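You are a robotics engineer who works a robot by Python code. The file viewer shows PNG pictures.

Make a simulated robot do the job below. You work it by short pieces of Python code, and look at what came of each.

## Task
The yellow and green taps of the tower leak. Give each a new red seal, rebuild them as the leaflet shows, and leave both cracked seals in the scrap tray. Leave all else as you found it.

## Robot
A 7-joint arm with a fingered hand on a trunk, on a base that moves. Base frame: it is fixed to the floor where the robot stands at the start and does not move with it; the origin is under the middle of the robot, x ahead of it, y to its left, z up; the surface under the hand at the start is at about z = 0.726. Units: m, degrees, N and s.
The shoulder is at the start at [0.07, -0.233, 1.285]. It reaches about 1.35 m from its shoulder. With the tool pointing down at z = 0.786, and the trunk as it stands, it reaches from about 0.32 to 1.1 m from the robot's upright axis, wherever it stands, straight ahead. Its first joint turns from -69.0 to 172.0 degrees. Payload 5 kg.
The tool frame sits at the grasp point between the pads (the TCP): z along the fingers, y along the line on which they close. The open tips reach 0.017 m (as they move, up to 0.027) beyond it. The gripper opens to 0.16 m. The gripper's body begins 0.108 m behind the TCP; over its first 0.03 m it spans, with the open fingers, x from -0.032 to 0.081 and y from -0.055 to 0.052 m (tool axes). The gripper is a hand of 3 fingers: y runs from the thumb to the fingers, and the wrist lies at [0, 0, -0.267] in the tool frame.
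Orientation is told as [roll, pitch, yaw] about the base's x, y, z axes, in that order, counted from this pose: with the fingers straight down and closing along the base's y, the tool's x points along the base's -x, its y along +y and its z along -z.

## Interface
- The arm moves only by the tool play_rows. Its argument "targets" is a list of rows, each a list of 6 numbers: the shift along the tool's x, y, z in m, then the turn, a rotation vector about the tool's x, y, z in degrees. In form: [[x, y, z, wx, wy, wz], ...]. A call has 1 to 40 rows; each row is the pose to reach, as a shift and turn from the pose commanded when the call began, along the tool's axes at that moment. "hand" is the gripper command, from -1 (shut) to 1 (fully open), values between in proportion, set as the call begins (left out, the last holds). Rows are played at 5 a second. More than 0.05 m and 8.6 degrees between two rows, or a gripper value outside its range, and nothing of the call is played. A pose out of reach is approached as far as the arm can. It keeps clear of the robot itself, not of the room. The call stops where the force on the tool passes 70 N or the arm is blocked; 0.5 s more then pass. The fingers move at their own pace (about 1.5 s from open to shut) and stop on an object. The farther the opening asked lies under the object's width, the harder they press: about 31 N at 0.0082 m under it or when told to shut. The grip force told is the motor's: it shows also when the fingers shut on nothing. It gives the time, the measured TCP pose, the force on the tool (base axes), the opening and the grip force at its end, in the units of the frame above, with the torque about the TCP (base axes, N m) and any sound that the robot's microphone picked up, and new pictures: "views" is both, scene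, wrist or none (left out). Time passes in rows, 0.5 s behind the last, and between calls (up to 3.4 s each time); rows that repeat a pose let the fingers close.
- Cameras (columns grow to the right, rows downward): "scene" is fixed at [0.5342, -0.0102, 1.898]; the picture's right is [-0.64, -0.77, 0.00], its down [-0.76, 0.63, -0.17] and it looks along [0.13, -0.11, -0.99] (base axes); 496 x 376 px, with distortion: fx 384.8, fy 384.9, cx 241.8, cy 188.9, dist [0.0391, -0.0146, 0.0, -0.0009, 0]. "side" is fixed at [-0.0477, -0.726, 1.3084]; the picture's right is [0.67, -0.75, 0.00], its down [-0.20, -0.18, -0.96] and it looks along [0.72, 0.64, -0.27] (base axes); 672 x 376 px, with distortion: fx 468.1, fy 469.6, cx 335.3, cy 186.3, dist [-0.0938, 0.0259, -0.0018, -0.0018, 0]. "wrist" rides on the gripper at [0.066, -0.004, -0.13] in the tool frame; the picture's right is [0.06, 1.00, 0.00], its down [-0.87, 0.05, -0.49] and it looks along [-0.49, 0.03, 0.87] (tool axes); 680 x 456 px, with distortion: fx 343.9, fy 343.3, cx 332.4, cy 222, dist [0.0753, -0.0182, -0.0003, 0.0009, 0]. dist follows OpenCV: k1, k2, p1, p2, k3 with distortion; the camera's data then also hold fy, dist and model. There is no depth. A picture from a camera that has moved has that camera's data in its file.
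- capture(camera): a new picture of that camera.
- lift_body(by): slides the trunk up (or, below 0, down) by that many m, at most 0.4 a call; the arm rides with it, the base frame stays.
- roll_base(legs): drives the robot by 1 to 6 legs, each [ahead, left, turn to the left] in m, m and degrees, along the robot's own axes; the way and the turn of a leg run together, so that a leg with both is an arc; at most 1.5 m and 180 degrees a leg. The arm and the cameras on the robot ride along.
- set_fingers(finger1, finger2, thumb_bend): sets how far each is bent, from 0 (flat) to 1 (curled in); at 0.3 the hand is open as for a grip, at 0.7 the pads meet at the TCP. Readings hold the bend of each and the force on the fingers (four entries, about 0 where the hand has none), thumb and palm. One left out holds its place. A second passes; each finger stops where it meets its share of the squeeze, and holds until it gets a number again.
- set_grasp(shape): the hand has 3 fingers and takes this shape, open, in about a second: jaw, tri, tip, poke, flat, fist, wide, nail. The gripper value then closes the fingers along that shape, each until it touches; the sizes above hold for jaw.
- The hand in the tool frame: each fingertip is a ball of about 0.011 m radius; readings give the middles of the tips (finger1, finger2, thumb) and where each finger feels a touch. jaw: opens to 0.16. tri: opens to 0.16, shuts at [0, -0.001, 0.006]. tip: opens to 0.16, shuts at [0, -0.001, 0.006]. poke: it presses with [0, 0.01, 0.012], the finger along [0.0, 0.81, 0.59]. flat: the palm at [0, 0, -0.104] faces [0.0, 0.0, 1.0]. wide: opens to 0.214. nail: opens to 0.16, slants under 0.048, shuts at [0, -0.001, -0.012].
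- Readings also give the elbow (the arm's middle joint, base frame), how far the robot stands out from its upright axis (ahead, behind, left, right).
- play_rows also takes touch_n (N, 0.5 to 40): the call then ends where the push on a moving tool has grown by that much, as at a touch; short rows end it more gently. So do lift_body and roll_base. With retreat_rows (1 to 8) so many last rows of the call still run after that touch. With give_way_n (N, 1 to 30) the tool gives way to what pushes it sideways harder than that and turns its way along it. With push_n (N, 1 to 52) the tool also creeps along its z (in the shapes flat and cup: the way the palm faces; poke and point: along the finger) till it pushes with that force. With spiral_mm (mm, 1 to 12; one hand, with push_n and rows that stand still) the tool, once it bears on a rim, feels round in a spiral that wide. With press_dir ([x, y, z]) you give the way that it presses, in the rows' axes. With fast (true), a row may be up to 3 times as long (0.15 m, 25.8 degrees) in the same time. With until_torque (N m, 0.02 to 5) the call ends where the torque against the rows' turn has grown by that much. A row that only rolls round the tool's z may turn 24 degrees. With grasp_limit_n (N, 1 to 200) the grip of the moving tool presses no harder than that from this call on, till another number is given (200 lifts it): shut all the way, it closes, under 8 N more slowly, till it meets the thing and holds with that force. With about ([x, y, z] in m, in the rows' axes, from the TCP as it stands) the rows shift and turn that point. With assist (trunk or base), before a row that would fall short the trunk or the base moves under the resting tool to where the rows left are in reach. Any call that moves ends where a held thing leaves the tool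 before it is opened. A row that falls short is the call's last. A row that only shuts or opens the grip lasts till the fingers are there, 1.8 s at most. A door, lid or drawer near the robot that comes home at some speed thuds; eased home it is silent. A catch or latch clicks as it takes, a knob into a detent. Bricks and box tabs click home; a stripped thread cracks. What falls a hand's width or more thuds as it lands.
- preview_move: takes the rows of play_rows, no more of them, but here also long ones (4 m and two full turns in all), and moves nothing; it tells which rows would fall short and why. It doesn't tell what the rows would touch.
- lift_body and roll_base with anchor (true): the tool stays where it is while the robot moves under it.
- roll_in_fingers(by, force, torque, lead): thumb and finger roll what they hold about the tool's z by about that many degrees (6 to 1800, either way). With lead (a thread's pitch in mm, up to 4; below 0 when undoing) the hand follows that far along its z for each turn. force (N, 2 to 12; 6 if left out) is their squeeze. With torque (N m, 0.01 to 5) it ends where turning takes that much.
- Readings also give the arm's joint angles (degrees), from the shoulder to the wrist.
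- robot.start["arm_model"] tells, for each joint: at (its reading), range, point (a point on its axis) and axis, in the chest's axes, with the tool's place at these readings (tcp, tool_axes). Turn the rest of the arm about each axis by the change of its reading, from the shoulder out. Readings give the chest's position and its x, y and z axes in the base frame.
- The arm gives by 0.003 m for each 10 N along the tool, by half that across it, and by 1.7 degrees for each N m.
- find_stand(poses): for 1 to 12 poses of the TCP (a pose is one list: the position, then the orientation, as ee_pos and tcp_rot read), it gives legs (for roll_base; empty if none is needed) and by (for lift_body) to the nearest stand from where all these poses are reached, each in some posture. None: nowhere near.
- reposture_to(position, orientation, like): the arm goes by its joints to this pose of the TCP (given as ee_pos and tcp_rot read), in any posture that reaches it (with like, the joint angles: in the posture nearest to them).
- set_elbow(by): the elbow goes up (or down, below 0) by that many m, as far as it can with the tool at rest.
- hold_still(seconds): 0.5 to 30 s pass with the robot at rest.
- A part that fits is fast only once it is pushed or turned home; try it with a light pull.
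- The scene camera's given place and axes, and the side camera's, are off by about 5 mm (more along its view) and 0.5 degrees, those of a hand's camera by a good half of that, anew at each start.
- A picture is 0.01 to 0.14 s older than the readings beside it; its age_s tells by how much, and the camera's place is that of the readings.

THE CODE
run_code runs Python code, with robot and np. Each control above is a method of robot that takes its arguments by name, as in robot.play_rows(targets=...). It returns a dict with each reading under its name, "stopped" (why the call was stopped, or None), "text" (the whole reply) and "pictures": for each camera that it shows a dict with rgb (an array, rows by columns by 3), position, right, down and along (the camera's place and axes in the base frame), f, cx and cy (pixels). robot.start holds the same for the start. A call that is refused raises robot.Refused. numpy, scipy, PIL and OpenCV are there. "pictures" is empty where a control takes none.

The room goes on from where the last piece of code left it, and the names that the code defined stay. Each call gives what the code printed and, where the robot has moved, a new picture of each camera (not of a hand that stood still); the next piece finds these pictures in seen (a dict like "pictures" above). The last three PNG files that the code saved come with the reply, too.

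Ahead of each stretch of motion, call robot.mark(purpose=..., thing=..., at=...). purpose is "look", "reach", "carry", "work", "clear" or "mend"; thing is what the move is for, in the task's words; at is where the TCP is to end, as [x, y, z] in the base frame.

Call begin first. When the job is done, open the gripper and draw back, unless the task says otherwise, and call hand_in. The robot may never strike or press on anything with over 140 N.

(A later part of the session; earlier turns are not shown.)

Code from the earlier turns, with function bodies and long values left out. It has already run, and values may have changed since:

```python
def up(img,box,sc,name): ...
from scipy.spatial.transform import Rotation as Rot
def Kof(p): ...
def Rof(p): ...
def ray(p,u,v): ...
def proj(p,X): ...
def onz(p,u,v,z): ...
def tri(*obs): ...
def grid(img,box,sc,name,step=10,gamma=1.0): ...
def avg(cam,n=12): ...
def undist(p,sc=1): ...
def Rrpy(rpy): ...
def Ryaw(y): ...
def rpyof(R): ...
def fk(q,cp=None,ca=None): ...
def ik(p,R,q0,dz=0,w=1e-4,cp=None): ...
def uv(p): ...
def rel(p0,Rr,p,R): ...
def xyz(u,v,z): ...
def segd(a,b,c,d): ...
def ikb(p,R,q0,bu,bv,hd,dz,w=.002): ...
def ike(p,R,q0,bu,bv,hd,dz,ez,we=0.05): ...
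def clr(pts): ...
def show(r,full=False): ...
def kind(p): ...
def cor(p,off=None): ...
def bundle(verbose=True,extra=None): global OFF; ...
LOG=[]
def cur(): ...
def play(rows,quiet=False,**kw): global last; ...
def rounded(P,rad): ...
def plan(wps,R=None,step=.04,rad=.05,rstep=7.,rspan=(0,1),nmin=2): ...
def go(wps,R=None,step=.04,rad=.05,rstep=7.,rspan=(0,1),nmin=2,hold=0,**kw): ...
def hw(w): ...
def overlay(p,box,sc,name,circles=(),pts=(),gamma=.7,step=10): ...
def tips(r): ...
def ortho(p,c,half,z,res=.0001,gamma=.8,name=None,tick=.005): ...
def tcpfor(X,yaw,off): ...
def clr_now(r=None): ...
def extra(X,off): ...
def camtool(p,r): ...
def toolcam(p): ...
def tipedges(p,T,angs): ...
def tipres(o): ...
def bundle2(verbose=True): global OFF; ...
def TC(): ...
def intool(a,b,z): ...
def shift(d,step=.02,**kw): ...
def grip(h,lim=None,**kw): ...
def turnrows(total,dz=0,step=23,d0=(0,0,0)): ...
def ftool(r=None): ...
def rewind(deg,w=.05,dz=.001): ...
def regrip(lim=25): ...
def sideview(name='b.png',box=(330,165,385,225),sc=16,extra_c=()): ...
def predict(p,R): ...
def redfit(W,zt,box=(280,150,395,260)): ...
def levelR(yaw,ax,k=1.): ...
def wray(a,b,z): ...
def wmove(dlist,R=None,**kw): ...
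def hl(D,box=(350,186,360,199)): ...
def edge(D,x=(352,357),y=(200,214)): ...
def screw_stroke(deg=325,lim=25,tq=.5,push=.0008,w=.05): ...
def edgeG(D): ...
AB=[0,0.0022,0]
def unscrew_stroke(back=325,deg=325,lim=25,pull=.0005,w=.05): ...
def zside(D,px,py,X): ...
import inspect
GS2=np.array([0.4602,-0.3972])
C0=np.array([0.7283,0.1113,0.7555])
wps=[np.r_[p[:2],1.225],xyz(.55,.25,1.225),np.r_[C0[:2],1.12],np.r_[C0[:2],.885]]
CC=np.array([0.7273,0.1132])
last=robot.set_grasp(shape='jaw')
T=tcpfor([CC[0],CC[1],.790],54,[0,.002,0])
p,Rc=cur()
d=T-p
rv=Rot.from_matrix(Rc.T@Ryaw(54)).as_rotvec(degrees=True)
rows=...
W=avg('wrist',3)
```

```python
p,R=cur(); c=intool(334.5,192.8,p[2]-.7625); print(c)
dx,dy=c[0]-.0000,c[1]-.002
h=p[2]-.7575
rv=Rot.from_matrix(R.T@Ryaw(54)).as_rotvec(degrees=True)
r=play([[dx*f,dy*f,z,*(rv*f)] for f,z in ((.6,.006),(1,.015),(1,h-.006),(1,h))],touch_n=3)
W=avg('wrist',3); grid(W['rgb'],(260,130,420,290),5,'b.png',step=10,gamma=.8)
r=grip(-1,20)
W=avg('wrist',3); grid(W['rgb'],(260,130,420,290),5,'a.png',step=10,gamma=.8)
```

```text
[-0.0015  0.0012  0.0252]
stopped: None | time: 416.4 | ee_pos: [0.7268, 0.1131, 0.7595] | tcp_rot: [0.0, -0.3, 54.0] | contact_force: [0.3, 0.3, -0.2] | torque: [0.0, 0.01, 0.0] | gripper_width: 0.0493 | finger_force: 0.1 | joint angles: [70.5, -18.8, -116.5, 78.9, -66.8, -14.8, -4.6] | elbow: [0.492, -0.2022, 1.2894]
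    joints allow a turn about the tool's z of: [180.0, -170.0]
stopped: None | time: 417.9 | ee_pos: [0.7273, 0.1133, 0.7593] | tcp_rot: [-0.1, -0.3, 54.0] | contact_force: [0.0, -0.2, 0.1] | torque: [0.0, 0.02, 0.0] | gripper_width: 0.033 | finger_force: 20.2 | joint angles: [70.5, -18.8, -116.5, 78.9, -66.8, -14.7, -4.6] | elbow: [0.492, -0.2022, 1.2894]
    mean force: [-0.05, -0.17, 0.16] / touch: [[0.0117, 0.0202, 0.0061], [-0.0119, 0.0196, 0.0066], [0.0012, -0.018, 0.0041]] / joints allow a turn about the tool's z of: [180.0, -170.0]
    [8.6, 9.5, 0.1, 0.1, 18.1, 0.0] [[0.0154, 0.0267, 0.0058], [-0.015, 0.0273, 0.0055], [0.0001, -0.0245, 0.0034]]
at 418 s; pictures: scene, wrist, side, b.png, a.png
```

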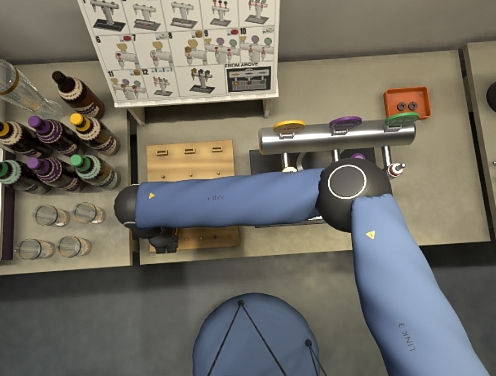

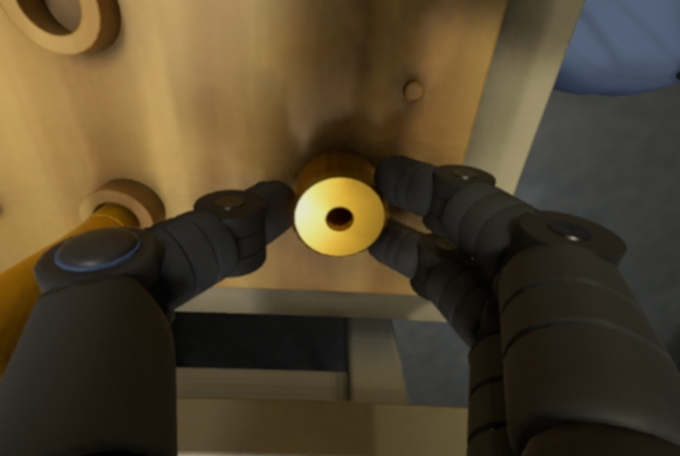

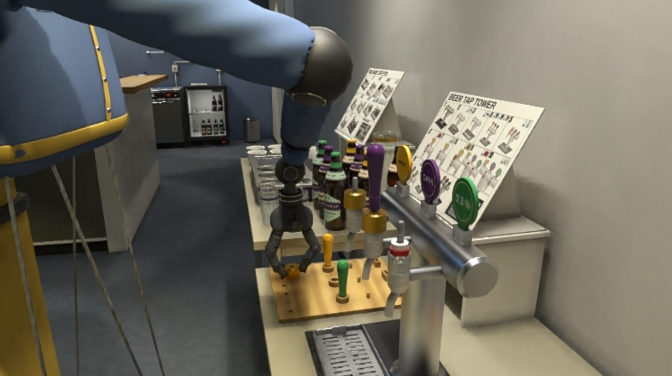

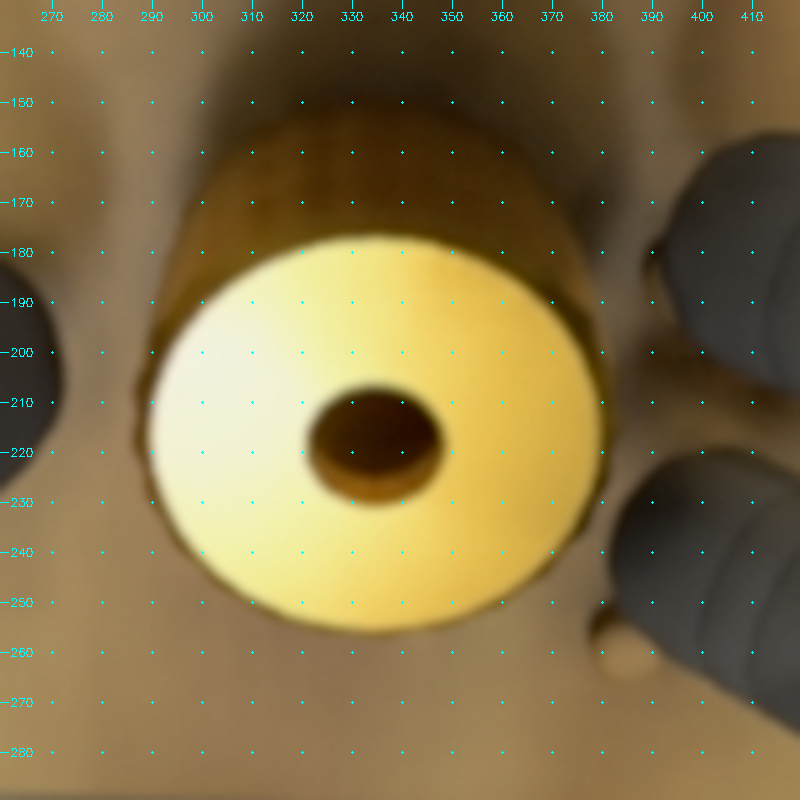

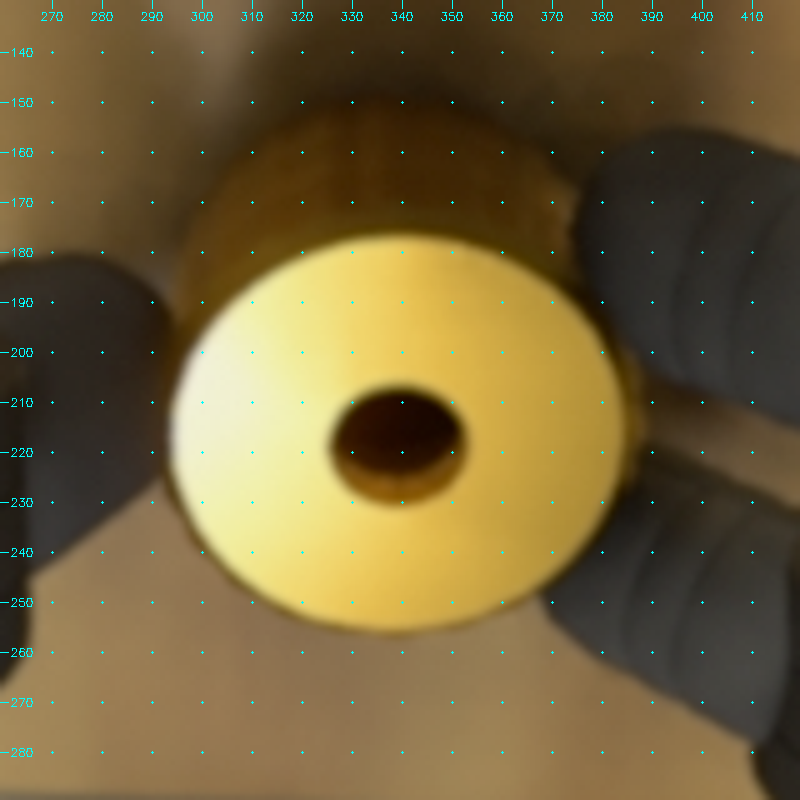

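```python
off=intool(339.3,218.7,-.003); print(off); off[2]=0
robot.mark(purpose='carry',thing='green tap brass collar',at=[float(GS2[0]),float(GS2[1]),1.062])
GS2=np.array([0.4606,-0.3970])
T=tcpfor([GS2[0],GS2[1],1.099],188,off)
p,_=cur()
wps=[np.r_[p[:2],1.10],xyz(.55,.25,1.24),np.r_[T[:2],1.24],T]
rows=plan(wps,188,step=.04,rad=[.10,.08,.05],rstep=7.5,rspan=(.15,.85)); rows+=[rows[-1]]; print(len(rows))
pv=robot.preview_move(targets=[[float(x) for x in w] for w in rows])['text']; print(pv)
if pv.startswith('every'):
    r=play(rows)
    print(r['fingertips'],r['finger forces'])
    W=avg('wrist',6); grid(W['rgb'],(270,120,410,270),6,'a.png',step=10,gamma=.7)
    sideview(box=(372,195,428,275),sc=11)
```

```text
[-0.0002  0.0029 -0.003 ]
30
every row is in reach
fingertips at the last pose, as now bent (base frame): [[0.48, -0.419, 1.095], [0.45, -0.423, 1.095], [0.458, -0.37, 1.097]]
stopped: None | time: 425.1 | ee_pos: [0.4643, -0.3944, 1.1014] | tcp_rot: [0.1, 0.0, -172.3] | contact_force: [-0.2, -0.2, -1.1] | torque: [0.0, -0.01, 0.0] | gripper_width: 0.0322 | finger_force: 20.0 | joint angles: [113.9, 33.0, -125.4, 115.9, -62.2, 8.4, -158.6] | elbow: [0.0974, -0.4985, 1.6522]
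    touch: [[0.011, 0.021, 0.0063], [-0.0115, 0.0196, 0.0057], [0.0011, -0.0173, 0.0035]] / joints allow a turn about the tool's z of: [330.0, -10.0]
[[0.0154, 0.0267, 0.0058], [-0.015, 0.0273, 0.0055], [0.0001, -0.0245, 0.0034]] [9.7, 9.8, 0.0, 0.1, 17.7, 0.1]
at 425 s; pictures: scene, wrist, side, a.png, b.png
```

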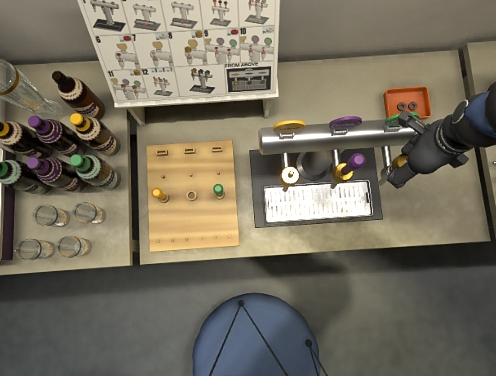

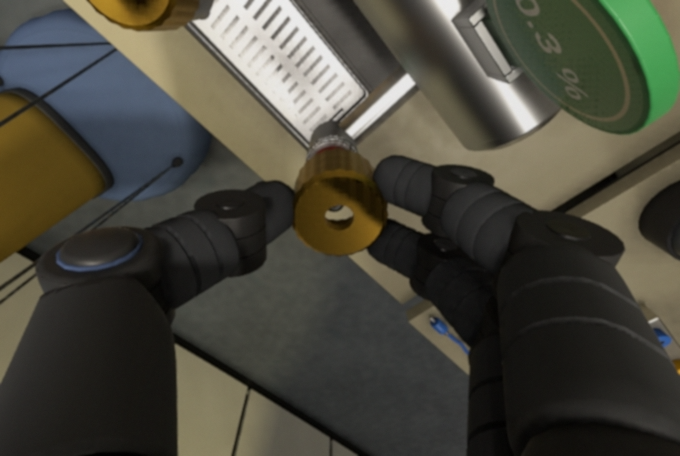

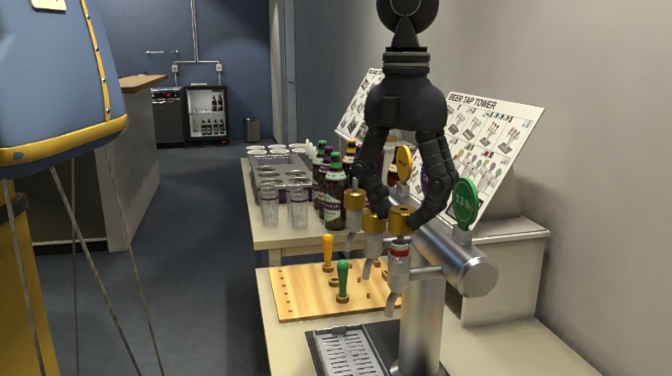

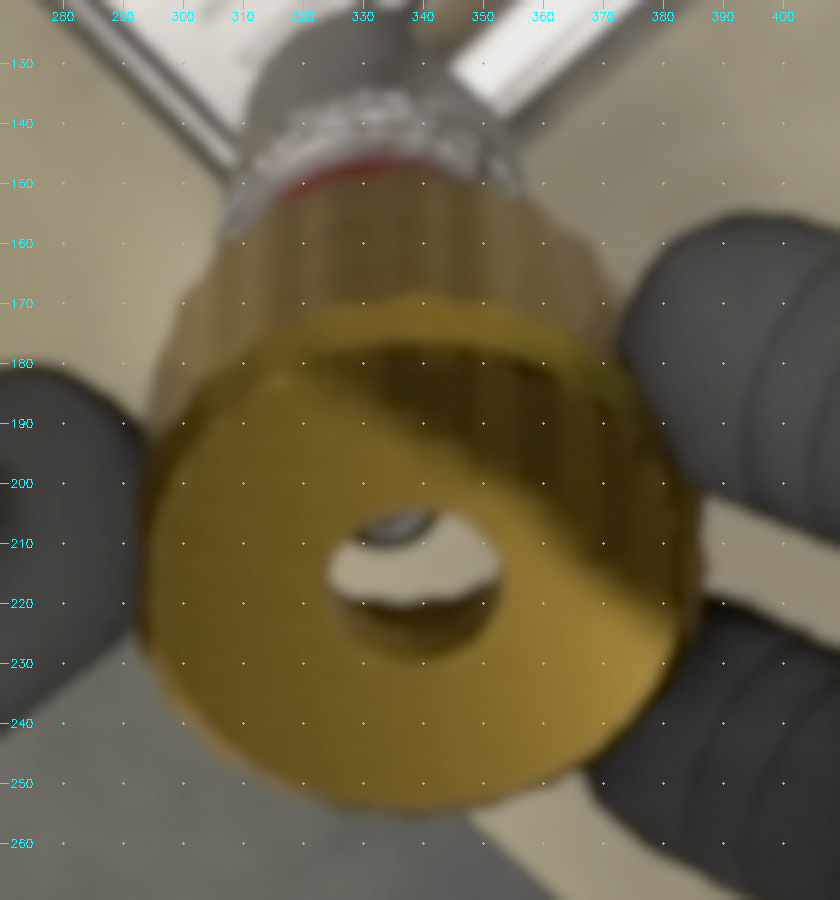

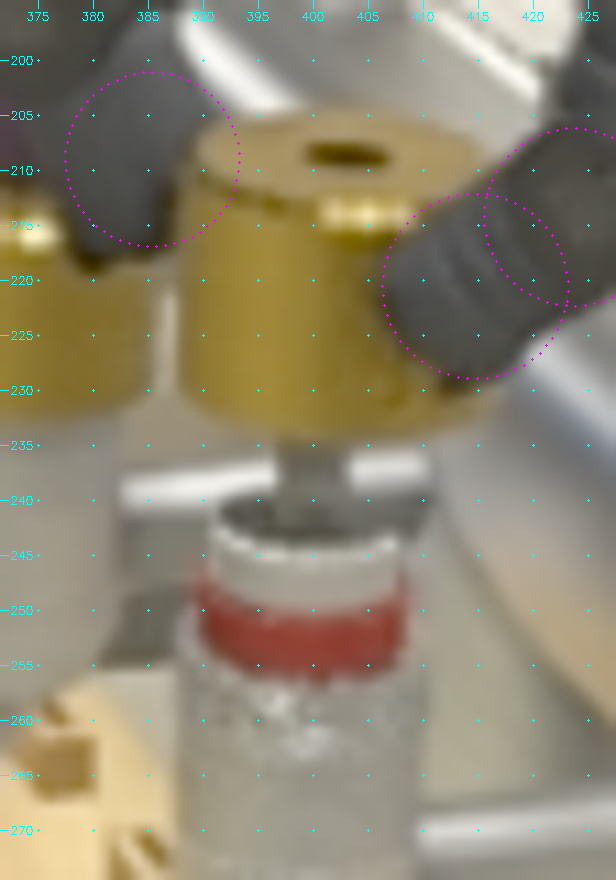

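```python
p,R=cur()
print('stem',intool(333.5,201,p[2]-1.086),'edge',intool(333.5,211,p[2]-1.086))
print('seal edge',intool(332,145.5,p[2]-1.043),'body lr',intool(306.5,160,p[2]-1.040),intool(357.5,155,p[2]-1.040))
print('hole top',intool(338.7,216.7,-.003),'collar bottom +x edge',intool(336,147,.0258), 'top edges',intool(338,176.5,-.003),intool(338,254.5,-.003))
for r in LOG:
    if 196<r['time']<250: print(r['time'],r['ee_pos'],r['tcp_rot'][2],r['contact_force'],r['torque'],r['finger_force'],(r['stopped'] or '')[:40])
```

```text
stem [-0.0012  0.0007  0.0154] edge [-0.0064  0.001   0.0154]
seal edge [ 0.0118 -0.0008  0.0584] body lr [ 0.0015 -0.0148  0.0614] [0.0064 0.0141 0.0614]
hole top [ 0.0007  0.0026 -0.003 ] collar bottom +x edge [0.0212 0.0003 0.0258] top edges [ 0.0185  0.001  -0.003 ] [-0.0184  0.0037 -0.003 ]
197.4 [0.6018, -0.1996, 1.0968] -144.9 [-0.7, -0.4, -1.0] [0.01, 0.0, 0.05] 20.0 
200.2 [0.6003, -0.1977, 1.0606] -145.0 [-1.5, -2.4, -3.2] [-0.01, 0.02, -0.03] 20.2 stopped in row 11: the force on the tool
203.9 [0.599, -0.1983, 1.0583] -107.0 [-3.8, -3.4, 1.6] [-0.01, 0.01, -0.01] 25.8 
205.5 [0.5992, -0.1982, 1.0591] -106.8 [-0.8, -0.9, 0.1] [-0.01, 0.0, 0.0] 0.0 
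209.2 [0.5998, -0.1974, 1.058] -141.6 [-0.5, -0.2, -0.4] [0.03, -0.02, -0.01] 0.0 
210.6 [0.6008, -0.197, 1.0567] -142.1 [-0.8, -0.2, 0.0] [0.0, -0.03, 0.04] 16.9 
214.3 [0.5991, -0.1986, 1.0558] -106.8 [-1.4, 3.5, -0.2] [-0.01, 0.0, 0.04] 24.8 
215.5 [0.5988, -0.199, 1.0552] -106.7 [1.2, 0.3, 1.4] [0.0, 0.0, 0.0] 0.0 
219.2 [0.6007, -0.1977, 1.0542] -141.4 [-0.6, -0.4, 0.3] [-0.04, 0.0, 0.03] 0.0 
220.7 [0.6006, -0.1972, 1.0541] -141.6 [0.4, 0.4, -0.6] [0.0, -0.05, 0.03] 22.9 
224.5 [0.599, -0.1988, 1.0534] -106.9 [-1.9, -1.0, -0.3] [0.0, 0.04, 0.01] 25.4 
225.7 [0.5989, -0.1989, 1.0534] -106.6 [0.0, 0.5, 1.1] [0.01, 0.04, 0.02] 0.0 
228.0 [0.603, -0.2002, 1.0539] 73.3 [-0.5, 0.4, -0.5] [-0.05, 0.01, -0.01] 0.1 
229.6 [0.6032, -0.2005, 1.0535] 73.2 [1.7, 0.2, 0.0] [0.01, 0.01, 0.03] 21.0 
235.2 [0.5995, -0.2002, 1.0526] -92.0 [1.3, -0.9, 0.7] [0.03, 0.02, 0.18] 29.6 stopped in row 22: the torque grew by th
239.1 [0.5987, -0.2006, 1.0528] -113.4 [-2.3, -2.7, 1.2] [0.0, -0.01, 0.54] 30.2 
240.0 [0.5996, -0.1992, 1.0525] -113.3 [-0.3, 0.1, -0.1] [0.01, 0.03, -0.02] 0.2 
244.3 [0.4573, -0.3975, 1.1899] -36.3 [0.2, -0.7, -0.6] [0.01, -0.03, -0.01] 0.0 
245.4 [0.4593, -0.4009, 1.1412] -36.3 [0.5, -0.2, -0.8] [-0.03, 0.01, -0.04] 0.0 
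246.9 [0.4603, -0.4011, 1.1407] -36.3 [0.3, 0.2, -0.1] [0.08, -0.03, 0.02] 14.0 
249.2 [0.4589, -0.3996, 1.1874] -36.3 [-0.1, 0.4, -0.2] [0.02, -0.07, 0.0] 13.9
at 425 s; pictures: none, as the robot has not moved
```

```python
dx,dy=-.0021,-.0020
r=play([[dx,dy,z,0,0,0] for z in (.002,.006,.010,.014,.018,.023,.028,.032,.036,.039,.042,.044)],touch_n=3)
print(r['finger forces'],ftool())
W=avg('wrist',4); grid(W['rgb'],(270,130,410,280),6,'a.png',step=10,gamma=.7)
D=sideview(box=(372,205,428,285),sc=11); print(edgeG(D))
```

```text
stopped: stopped in row 11: the force on the tool changed by as much as was asked; the commanded pose now lies on the row's line, as far along as the tool got | time: 427.7 | ee_pos: [0.4586, -0.3916, 1.0667] | tcp_rot: [0.1, 0.1, -172.3] | contact_force: [0.8, -0.1, -1.1] | torque: [0.0, 0.0, -0.02] | gripper_width: 0.0321 | finger_force: 20.3 | joint angles: [111.3, 32.7, -126.8, 115.5, -60.4, 5.5, -158.9] | elbow: [0.1029, -0.5042, 1.6382]
    touch: [[0.0121, 0.0201, 0.0065], [-0.0126, 0.0204, 0.0057], [0.0008, -0.0164, 0.0046]] / joints allow a turn about the tool's z of: [330.0, -10.0]
[10.6, 9.9, 0.0, 0.0, 18.1, 0.0] [0.7775 0.2044 1.1017]
258.96
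at 428 s; pictures: scene, wrist, side, a.png, b.png
```

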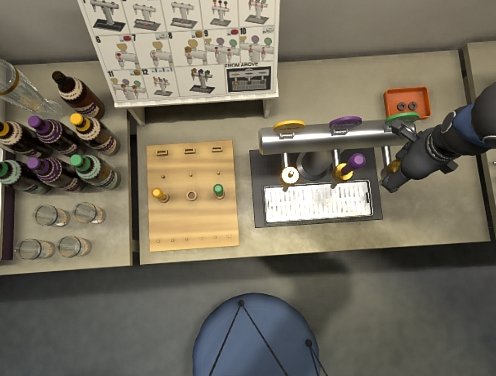

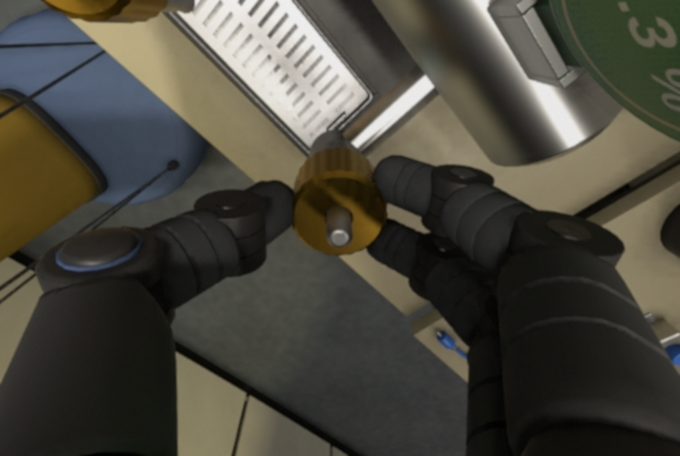

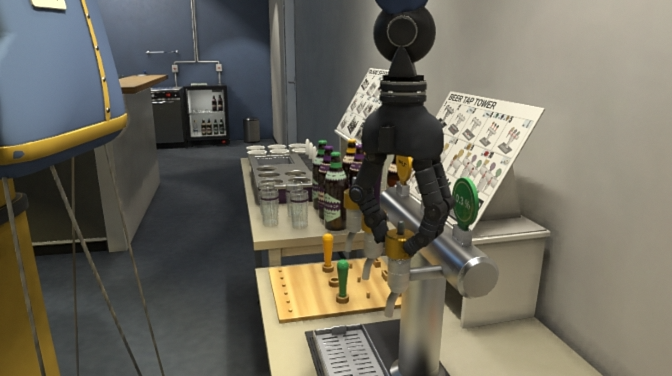

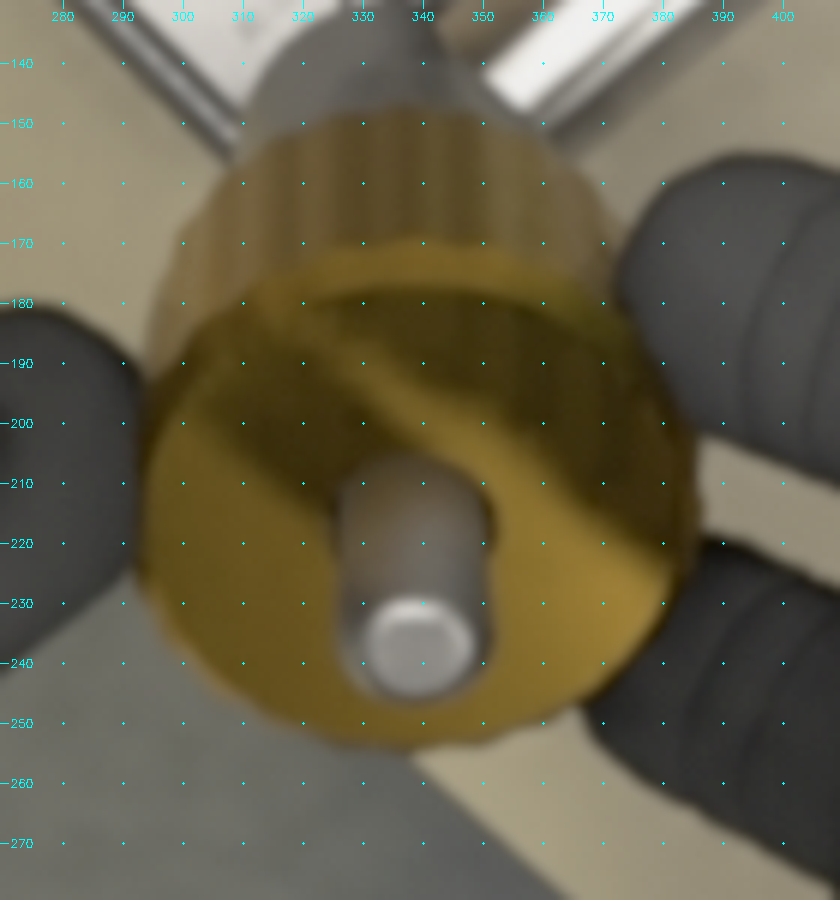

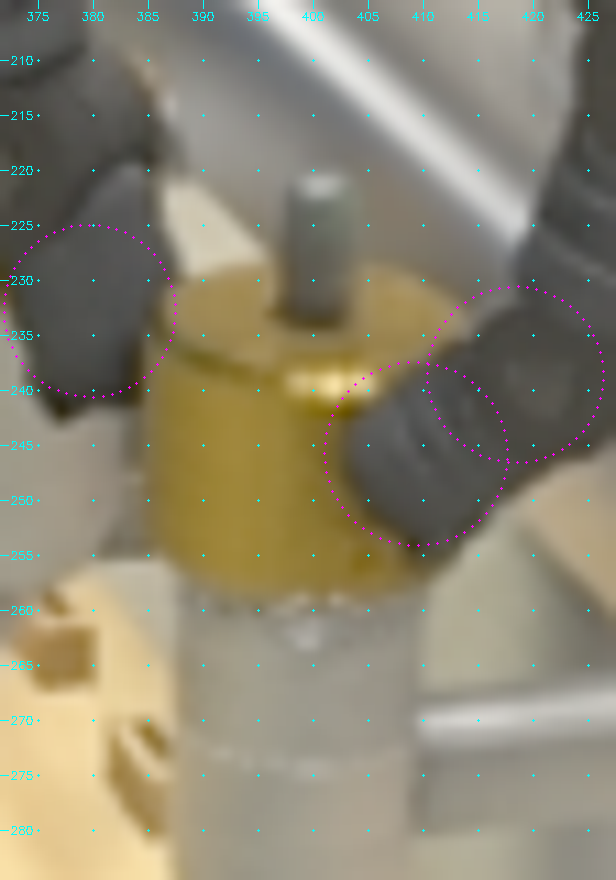

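```python
p,R=cur()
print(intool(339.3,237.5,p[2]-1.087),intool(338.7,216.7,-.003))
r=play([[0,0,z,0,0,0] for z in (.001,.002,.003,.004,.005,.006)],touch_n=5)
print(r['finger forces'],ftool())
W=avg('wrist',4); grid(W['rgb'],(270,130,410,280),6,'a.png',step=10,gamma=.7)
D=sideview(box=(372,205,428,285),sc=11); print(edgeG(D))
```

```text
[ 0.0013  0.0024 -0.0203] [ 0.0007  0.0026 -0.003 ]
stopped: stopped in row 5: the force on the tool changed by as much as was asked; the commanded pose now lies on the row's line, as far along as the tool got | time: 429.2 | ee_pos: [0.4597, -0.3923, 1.0621] | tcp_rot: [0.1, 0.1, -172.3] | contact_force: [3.8, 0.3, -2.0] | torque: [-0.02, -0.05, 0.03] | gripper_width: 0.0316 | finger_force: 20.0 | joint angles: [110.9, 32.7, -126.8, 115.4, -60.2, 5.1, -159.0] | elbow: [0.1044, -0.5064, 1.6326]
    touch: [[0.0113, 0.0207, 0.0068], [-0.0125, 0.0189, 0.0058], [0.0001, -0.0169, 0.0037]] / joints allow a turn about the tool's z of: [330.0, -10.0]
[12.7, 9.5, 0.0, 0.0, 17.7, 0.1] [3.8024 0.2083 2.007 ]
261.44
at 429 s; pictures: scene, wrist, side, a.png, b.png
```

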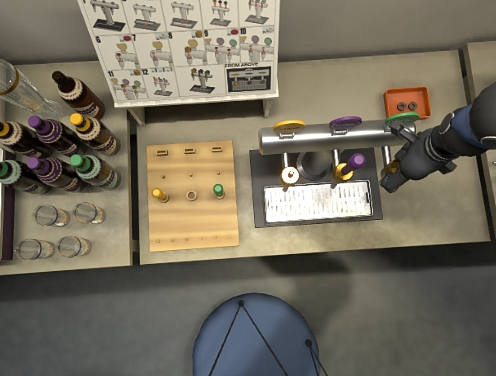

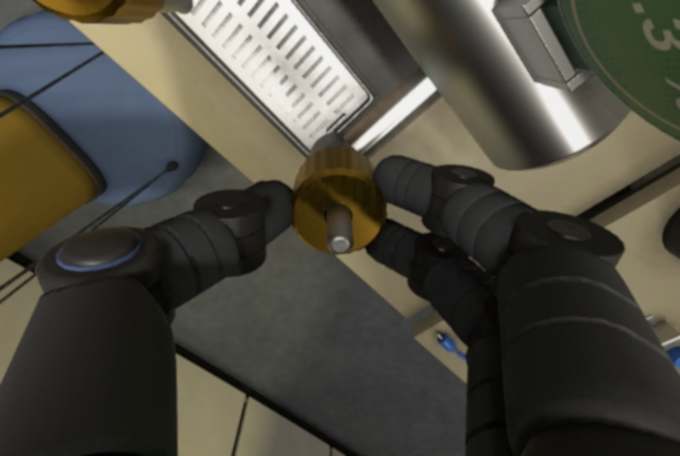

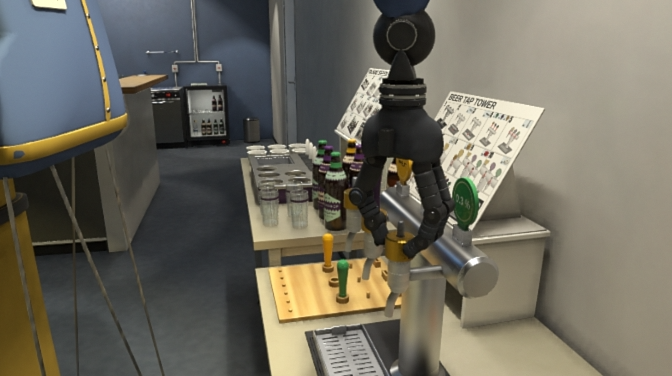

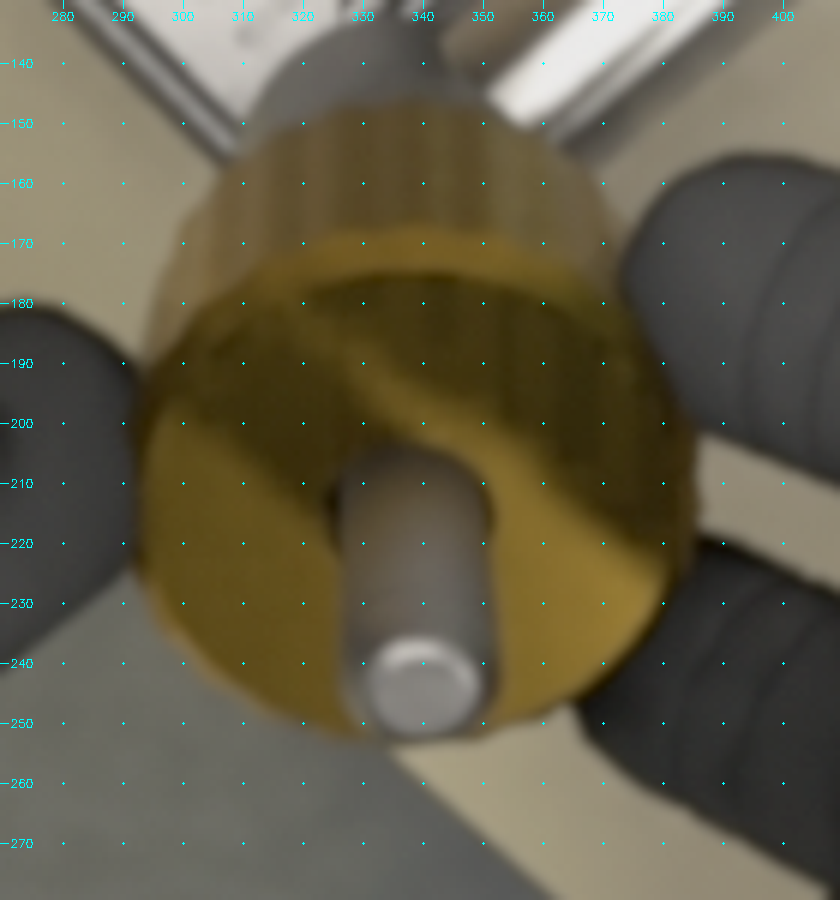

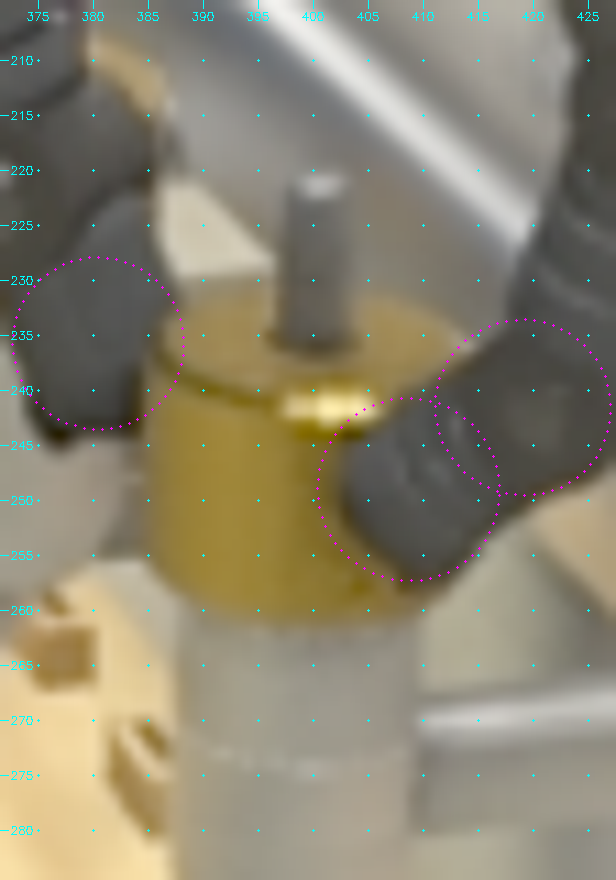

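```python
p,_=cur()
robot.mark(purpose='work',thing='green tap brass collar',at=[float(p[0]),float(p[1]),1.056])
f=ftool()
rows=turnrows(320,dz=.0014,d0=(f[0]*.00015,f[1]*.00015,.0015))
r=play(rows+[rows[-1]]*2,about=np.array([0.0008,.0024,0]).tolist(),until_torque=.5,grasp_limit_n=25,hand=-1)
print(r['finger forces'],ftool())
D=sideview(box=(372,205,428,285),sc=11); print(edgeG(D))
```

```text
stopped: None | time: 433.0 | ee_pos: [0.4591, -0.394, 1.0606] | tcp_rot: [-0.3, 0.1, -132.0] | contact_force: [2.0, 0.7, -1.3] | torque: [-0.04, -0.07, 0.07] | gripper_width: 0.0322 | finger_force: 24.8 | joint angles: [99.5, 37.6, -110.6, 114.0, -73.7, 0.8, 157.5] | elbow: [0.0736, -0.5252, 1.5483]
    mean force: [0.56, -0.46, -2.11] / touch: [[0.0114, 0.0206, 0.0067], [-0.0121, 0.02, 0.0067], [-0.0002, -0.0178, 0.0033]] / joints allow a turn about the tool's z of: [10.0, -330.0]
[14.9, 12.4, 0.1, 0.0, 22.5, 0.0] [0.0292 0.735  2.1062]
262.36
at 433 s; pictures: scene, wrist, side, b.png
```

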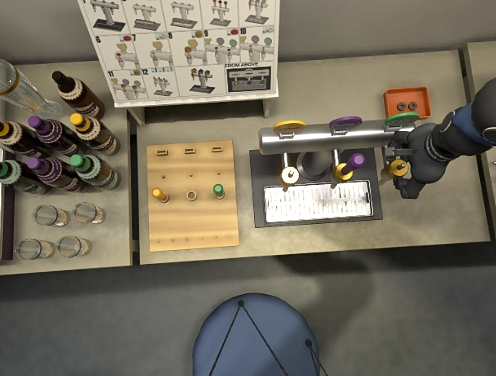

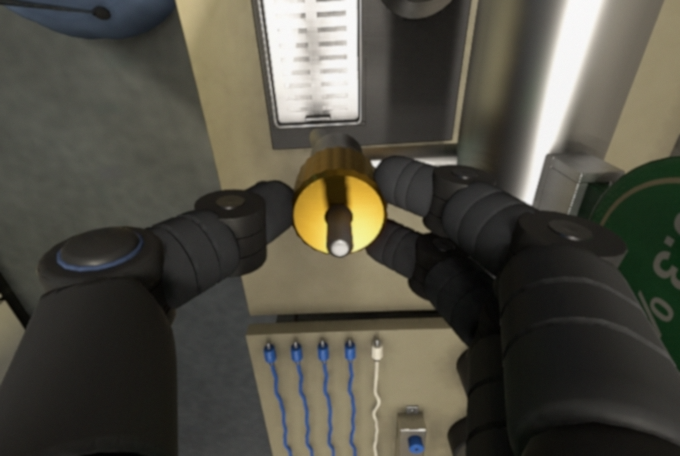

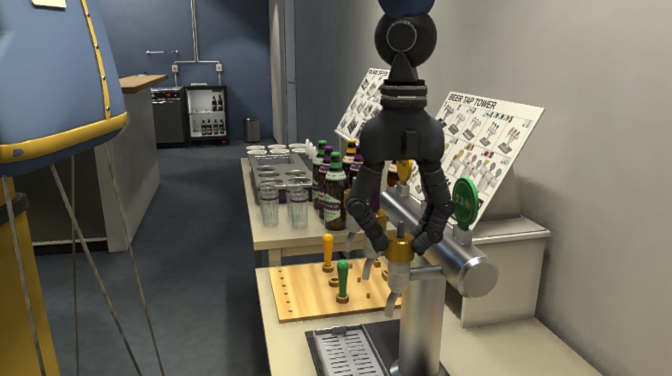

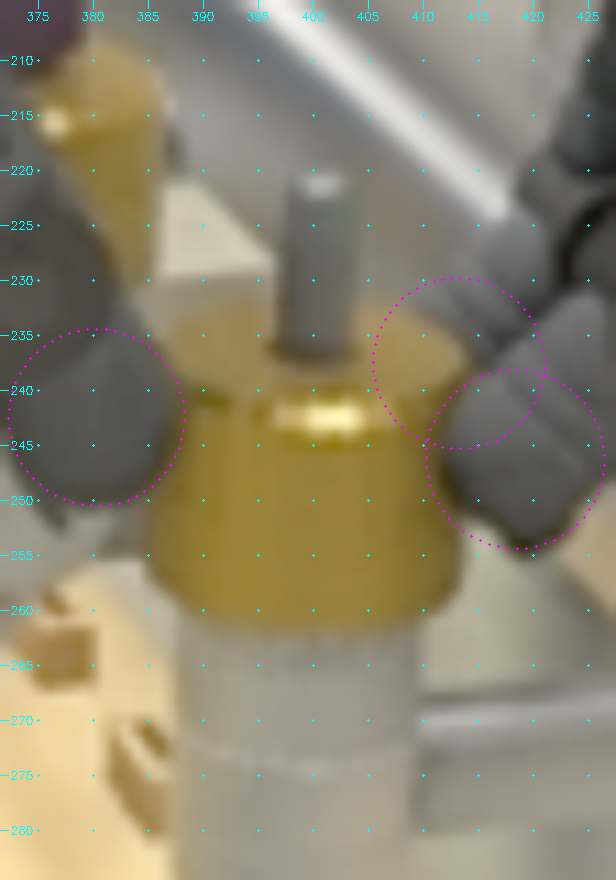

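```python
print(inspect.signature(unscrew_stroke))
r=screw_stroke(320,push=.0012)
D=sideview(box=(372,205,428,285),sc=11); print(edgeG(D),ftool())
```

```text
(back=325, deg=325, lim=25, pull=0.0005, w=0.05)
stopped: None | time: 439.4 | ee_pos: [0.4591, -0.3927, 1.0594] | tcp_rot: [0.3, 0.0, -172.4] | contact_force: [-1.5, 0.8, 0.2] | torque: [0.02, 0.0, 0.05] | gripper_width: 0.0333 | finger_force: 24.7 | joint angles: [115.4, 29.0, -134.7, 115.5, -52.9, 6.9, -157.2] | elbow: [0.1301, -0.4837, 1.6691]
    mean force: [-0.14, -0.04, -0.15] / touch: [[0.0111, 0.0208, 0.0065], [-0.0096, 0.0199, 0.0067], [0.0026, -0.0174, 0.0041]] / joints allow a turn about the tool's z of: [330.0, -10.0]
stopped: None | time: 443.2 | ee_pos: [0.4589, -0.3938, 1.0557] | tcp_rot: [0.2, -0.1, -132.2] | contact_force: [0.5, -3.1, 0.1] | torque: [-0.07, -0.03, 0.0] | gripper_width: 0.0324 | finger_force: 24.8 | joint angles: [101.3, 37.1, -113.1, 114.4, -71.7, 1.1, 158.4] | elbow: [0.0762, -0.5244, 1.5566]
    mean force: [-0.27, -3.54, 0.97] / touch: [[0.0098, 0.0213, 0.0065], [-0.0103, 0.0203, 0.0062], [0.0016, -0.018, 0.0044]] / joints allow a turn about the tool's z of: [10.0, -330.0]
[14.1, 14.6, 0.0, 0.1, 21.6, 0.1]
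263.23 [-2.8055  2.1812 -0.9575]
at 443 s; pictures: scene, wrist, side, b.png
```

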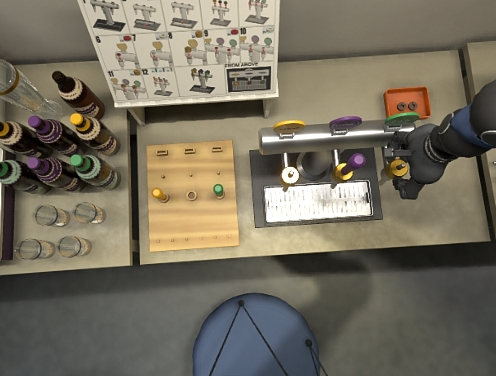

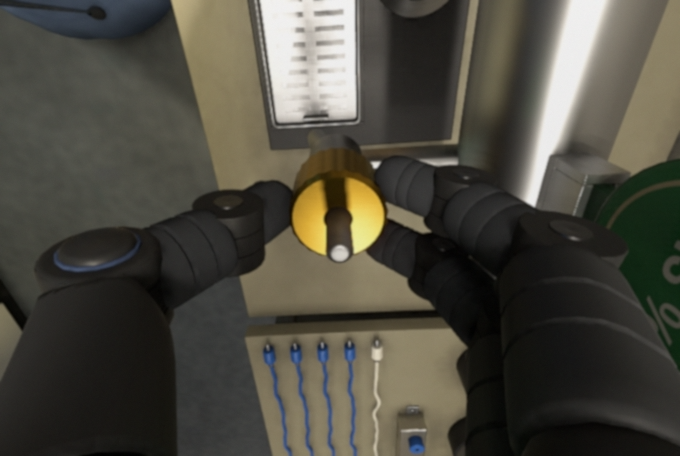

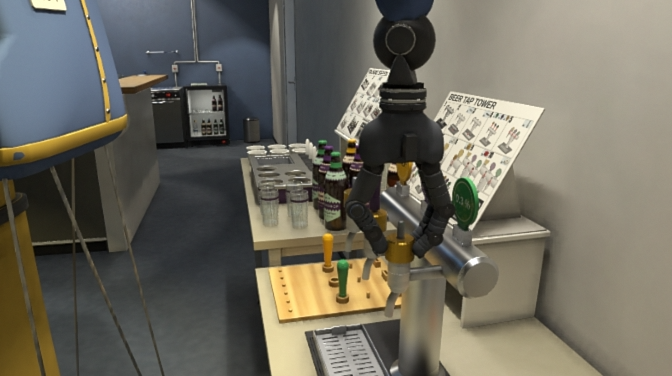

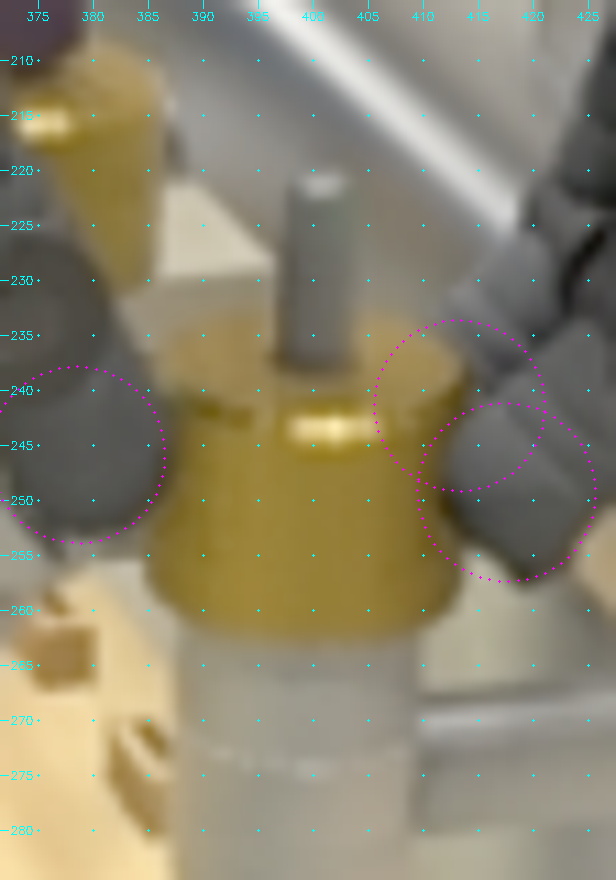

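```python
r=screw_stroke(320,push=.0006,tq=.4)
D=sideview(box=(372,205,428,285),sc=11); print(edgeG(D),ftool())
```

```text
stopped: None | time: 449.8 | ee_pos: [0.4597, -0.3944, 1.057] | tcp_rot: [0.1, 0.1, -172.4] | contact_force: [1.0, 0.5, 0.2] | torque: [-0.04, 0.03, -0.03] | gripper_width: 0.032 | finger_force: 25.0 | joint angles: [115.7, 28.9, -135.1, 115.7, -52.5, 7.0, -157.0] | elbow: [0.1279, -0.4807, 1.6748]
    mean force: [-0.02, 0.29, 0.2] / touch: [[0.0121, 0.0197, 0.0063], [-0.0094, 0.0187, 0.0062], [-0.0016, -0.0185, 0.0034]] / joints allow a turn about the tool's z of: [330.0, -10.0]
stopped: None | time: 453.6 | ee_pos: [0.4579, -0.3937, 1.0551] | tcp_rot: [0.2, 0.0, -131.9] | contact_force: [1.9, 2.8, 5.2] | torque: [-0.02, -0.03, 0.02] | gripper_width: 0.0303 | finger_force: 24.9 | joint angles: [101.0, 37.2, -113.2, 114.1, -71.4, 0.9, 157.7] | elbow: [0.0756, -0.5207, 1.5548]
    mean force: [0.88, 1.3, 3.41] / touch: [[0.0115, 0.0203, 0.0061], [-0.0107, 0.0193, 0.0068], [-0.0012, -0.0179, 0.0047]] / joints allow a turn about the tool's z of: [10.0, -330.0]
[14.5, 12.2, 0.1, 0.1, 24.7, 0.0]
264.1 [ 1.5553 -0.2013 -3.4107]
at 454 s; pictures: scene, wrist, side, b.png
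```

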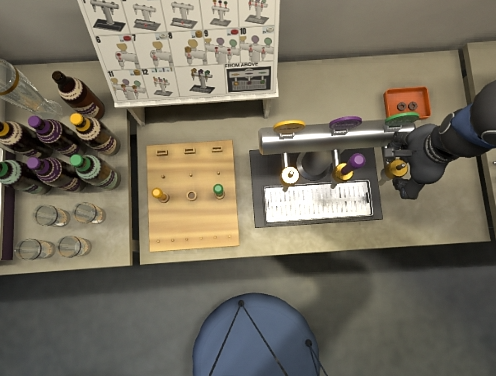

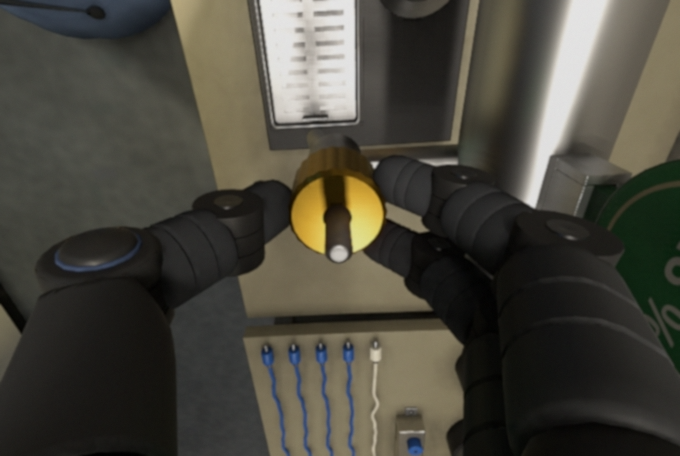

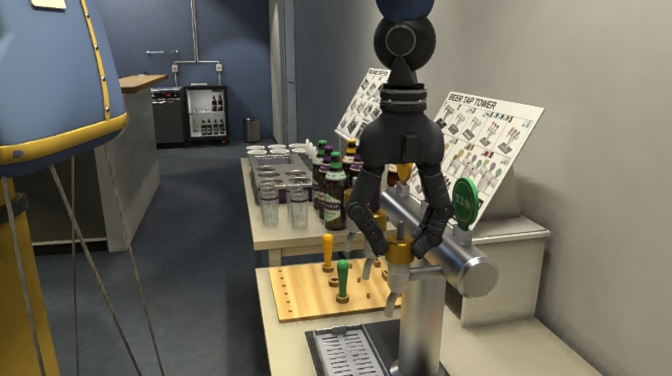

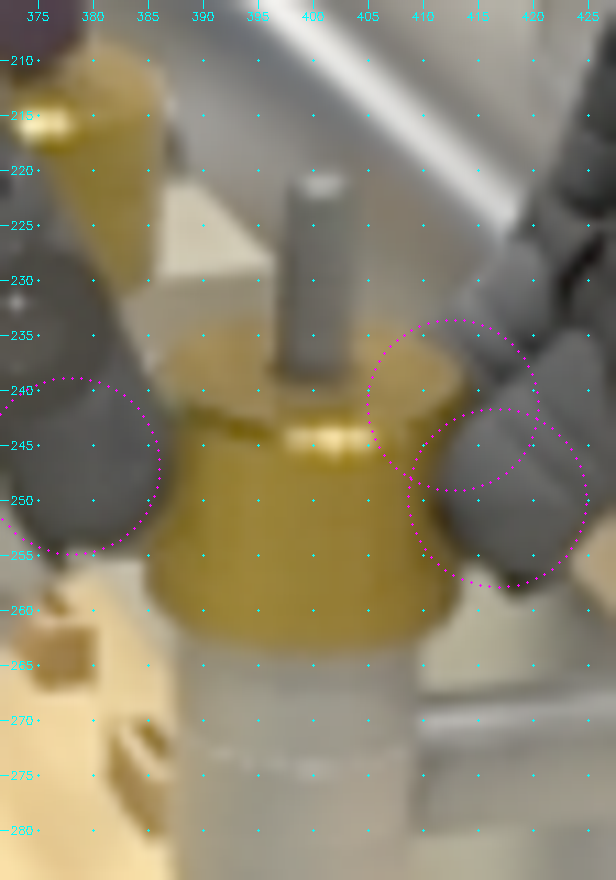

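```python
f=ftool()
play([[f[0]*.00015,f[1]*.00015,0,0,0,0]],hand=hw(.05),quiet=True)
play(turnrows(-240),about=AB,quiet=True)
play([[0]*6],hand=-1,grasp_limit_n=30,quiet=True); show(last)
f=ftool(); y0=last['tcp_rot'][2]
angs=[10,28,48,68,86,102,116,128,138]+list(np.arange(146,239,7.))
rows=[[f[0]*.00012*min(1,a/60),f[1]*.00012*min(1,a/60),.0015*a/360,0,0,a] for a in angs]
r=play(rows,about=AB,until_torque=.38); print(r['finger forces'], 'turned',(y0-r['tcp_rot'][2])%360)
D=sideview(box=(372,205,428,285),sc=11); print(edgeG(D),ftool())
```

```text
stopped: None | time: 460.6 | ee_pos: [0.4629, -0.3949, 1.0548] | tcp_rot: [0.3, 0.1, 107.7] | contact_force: [2.1, 0.5, -0.1] | torque: [-0.01, -0.03, -0.05] | gripper_width: 0.0325 | finger_force: 30.4 | joint angles: [109.6, 32.5, -126.3, 114.4, -60.8, 4.7, -79.3] | elbow: [0.1085, -0.5041, 1.6257]
    mean force: [0.37, 0.48, 0.05] / touch: [[0.012, 0.0178, 0.0057], [-0.0111, 0.0177, 0.0064], [-0.002, -0.0186, 0.0045]] / joints allow a turn about the tool's z of: [250.0, -90.0]
stopped: stopped in row 9: the torque grew by the amount asked; the commanded pose is now the measured one | time: 463.1 | ee_pos: [0.4594, -0.3975, 1.0553] | tcp_rot: [0.2, 0.1, -21.9] | contact_force: [1.7, 2.4, -0.2] | torque: [0.01, -0.02, 0.11] | gripper_width: 0.032 | finger_force: 30.4 | joint angles: [102.0, 36.7, -114.9, 113.5, -70.1, 1.9, 47.3] | elbow: [0.0804, -0.5209, 1.5605]
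    touch: [[0.0115, 0.0193, 0.0063], [-0.0108, 0.0195, 0.0059], [0.0005, -0.0179, 0.0039]] / joints allow a turn about the tool's z of: [120.0, -220.0]
[15.2, 15.8, 0.1, 0.1, 26.5, 0.0] turned 129.6
264.43 [-0.6825  2.8602  0.2088]
at 463 s; pictures: scene, wrist, side, b.png
```

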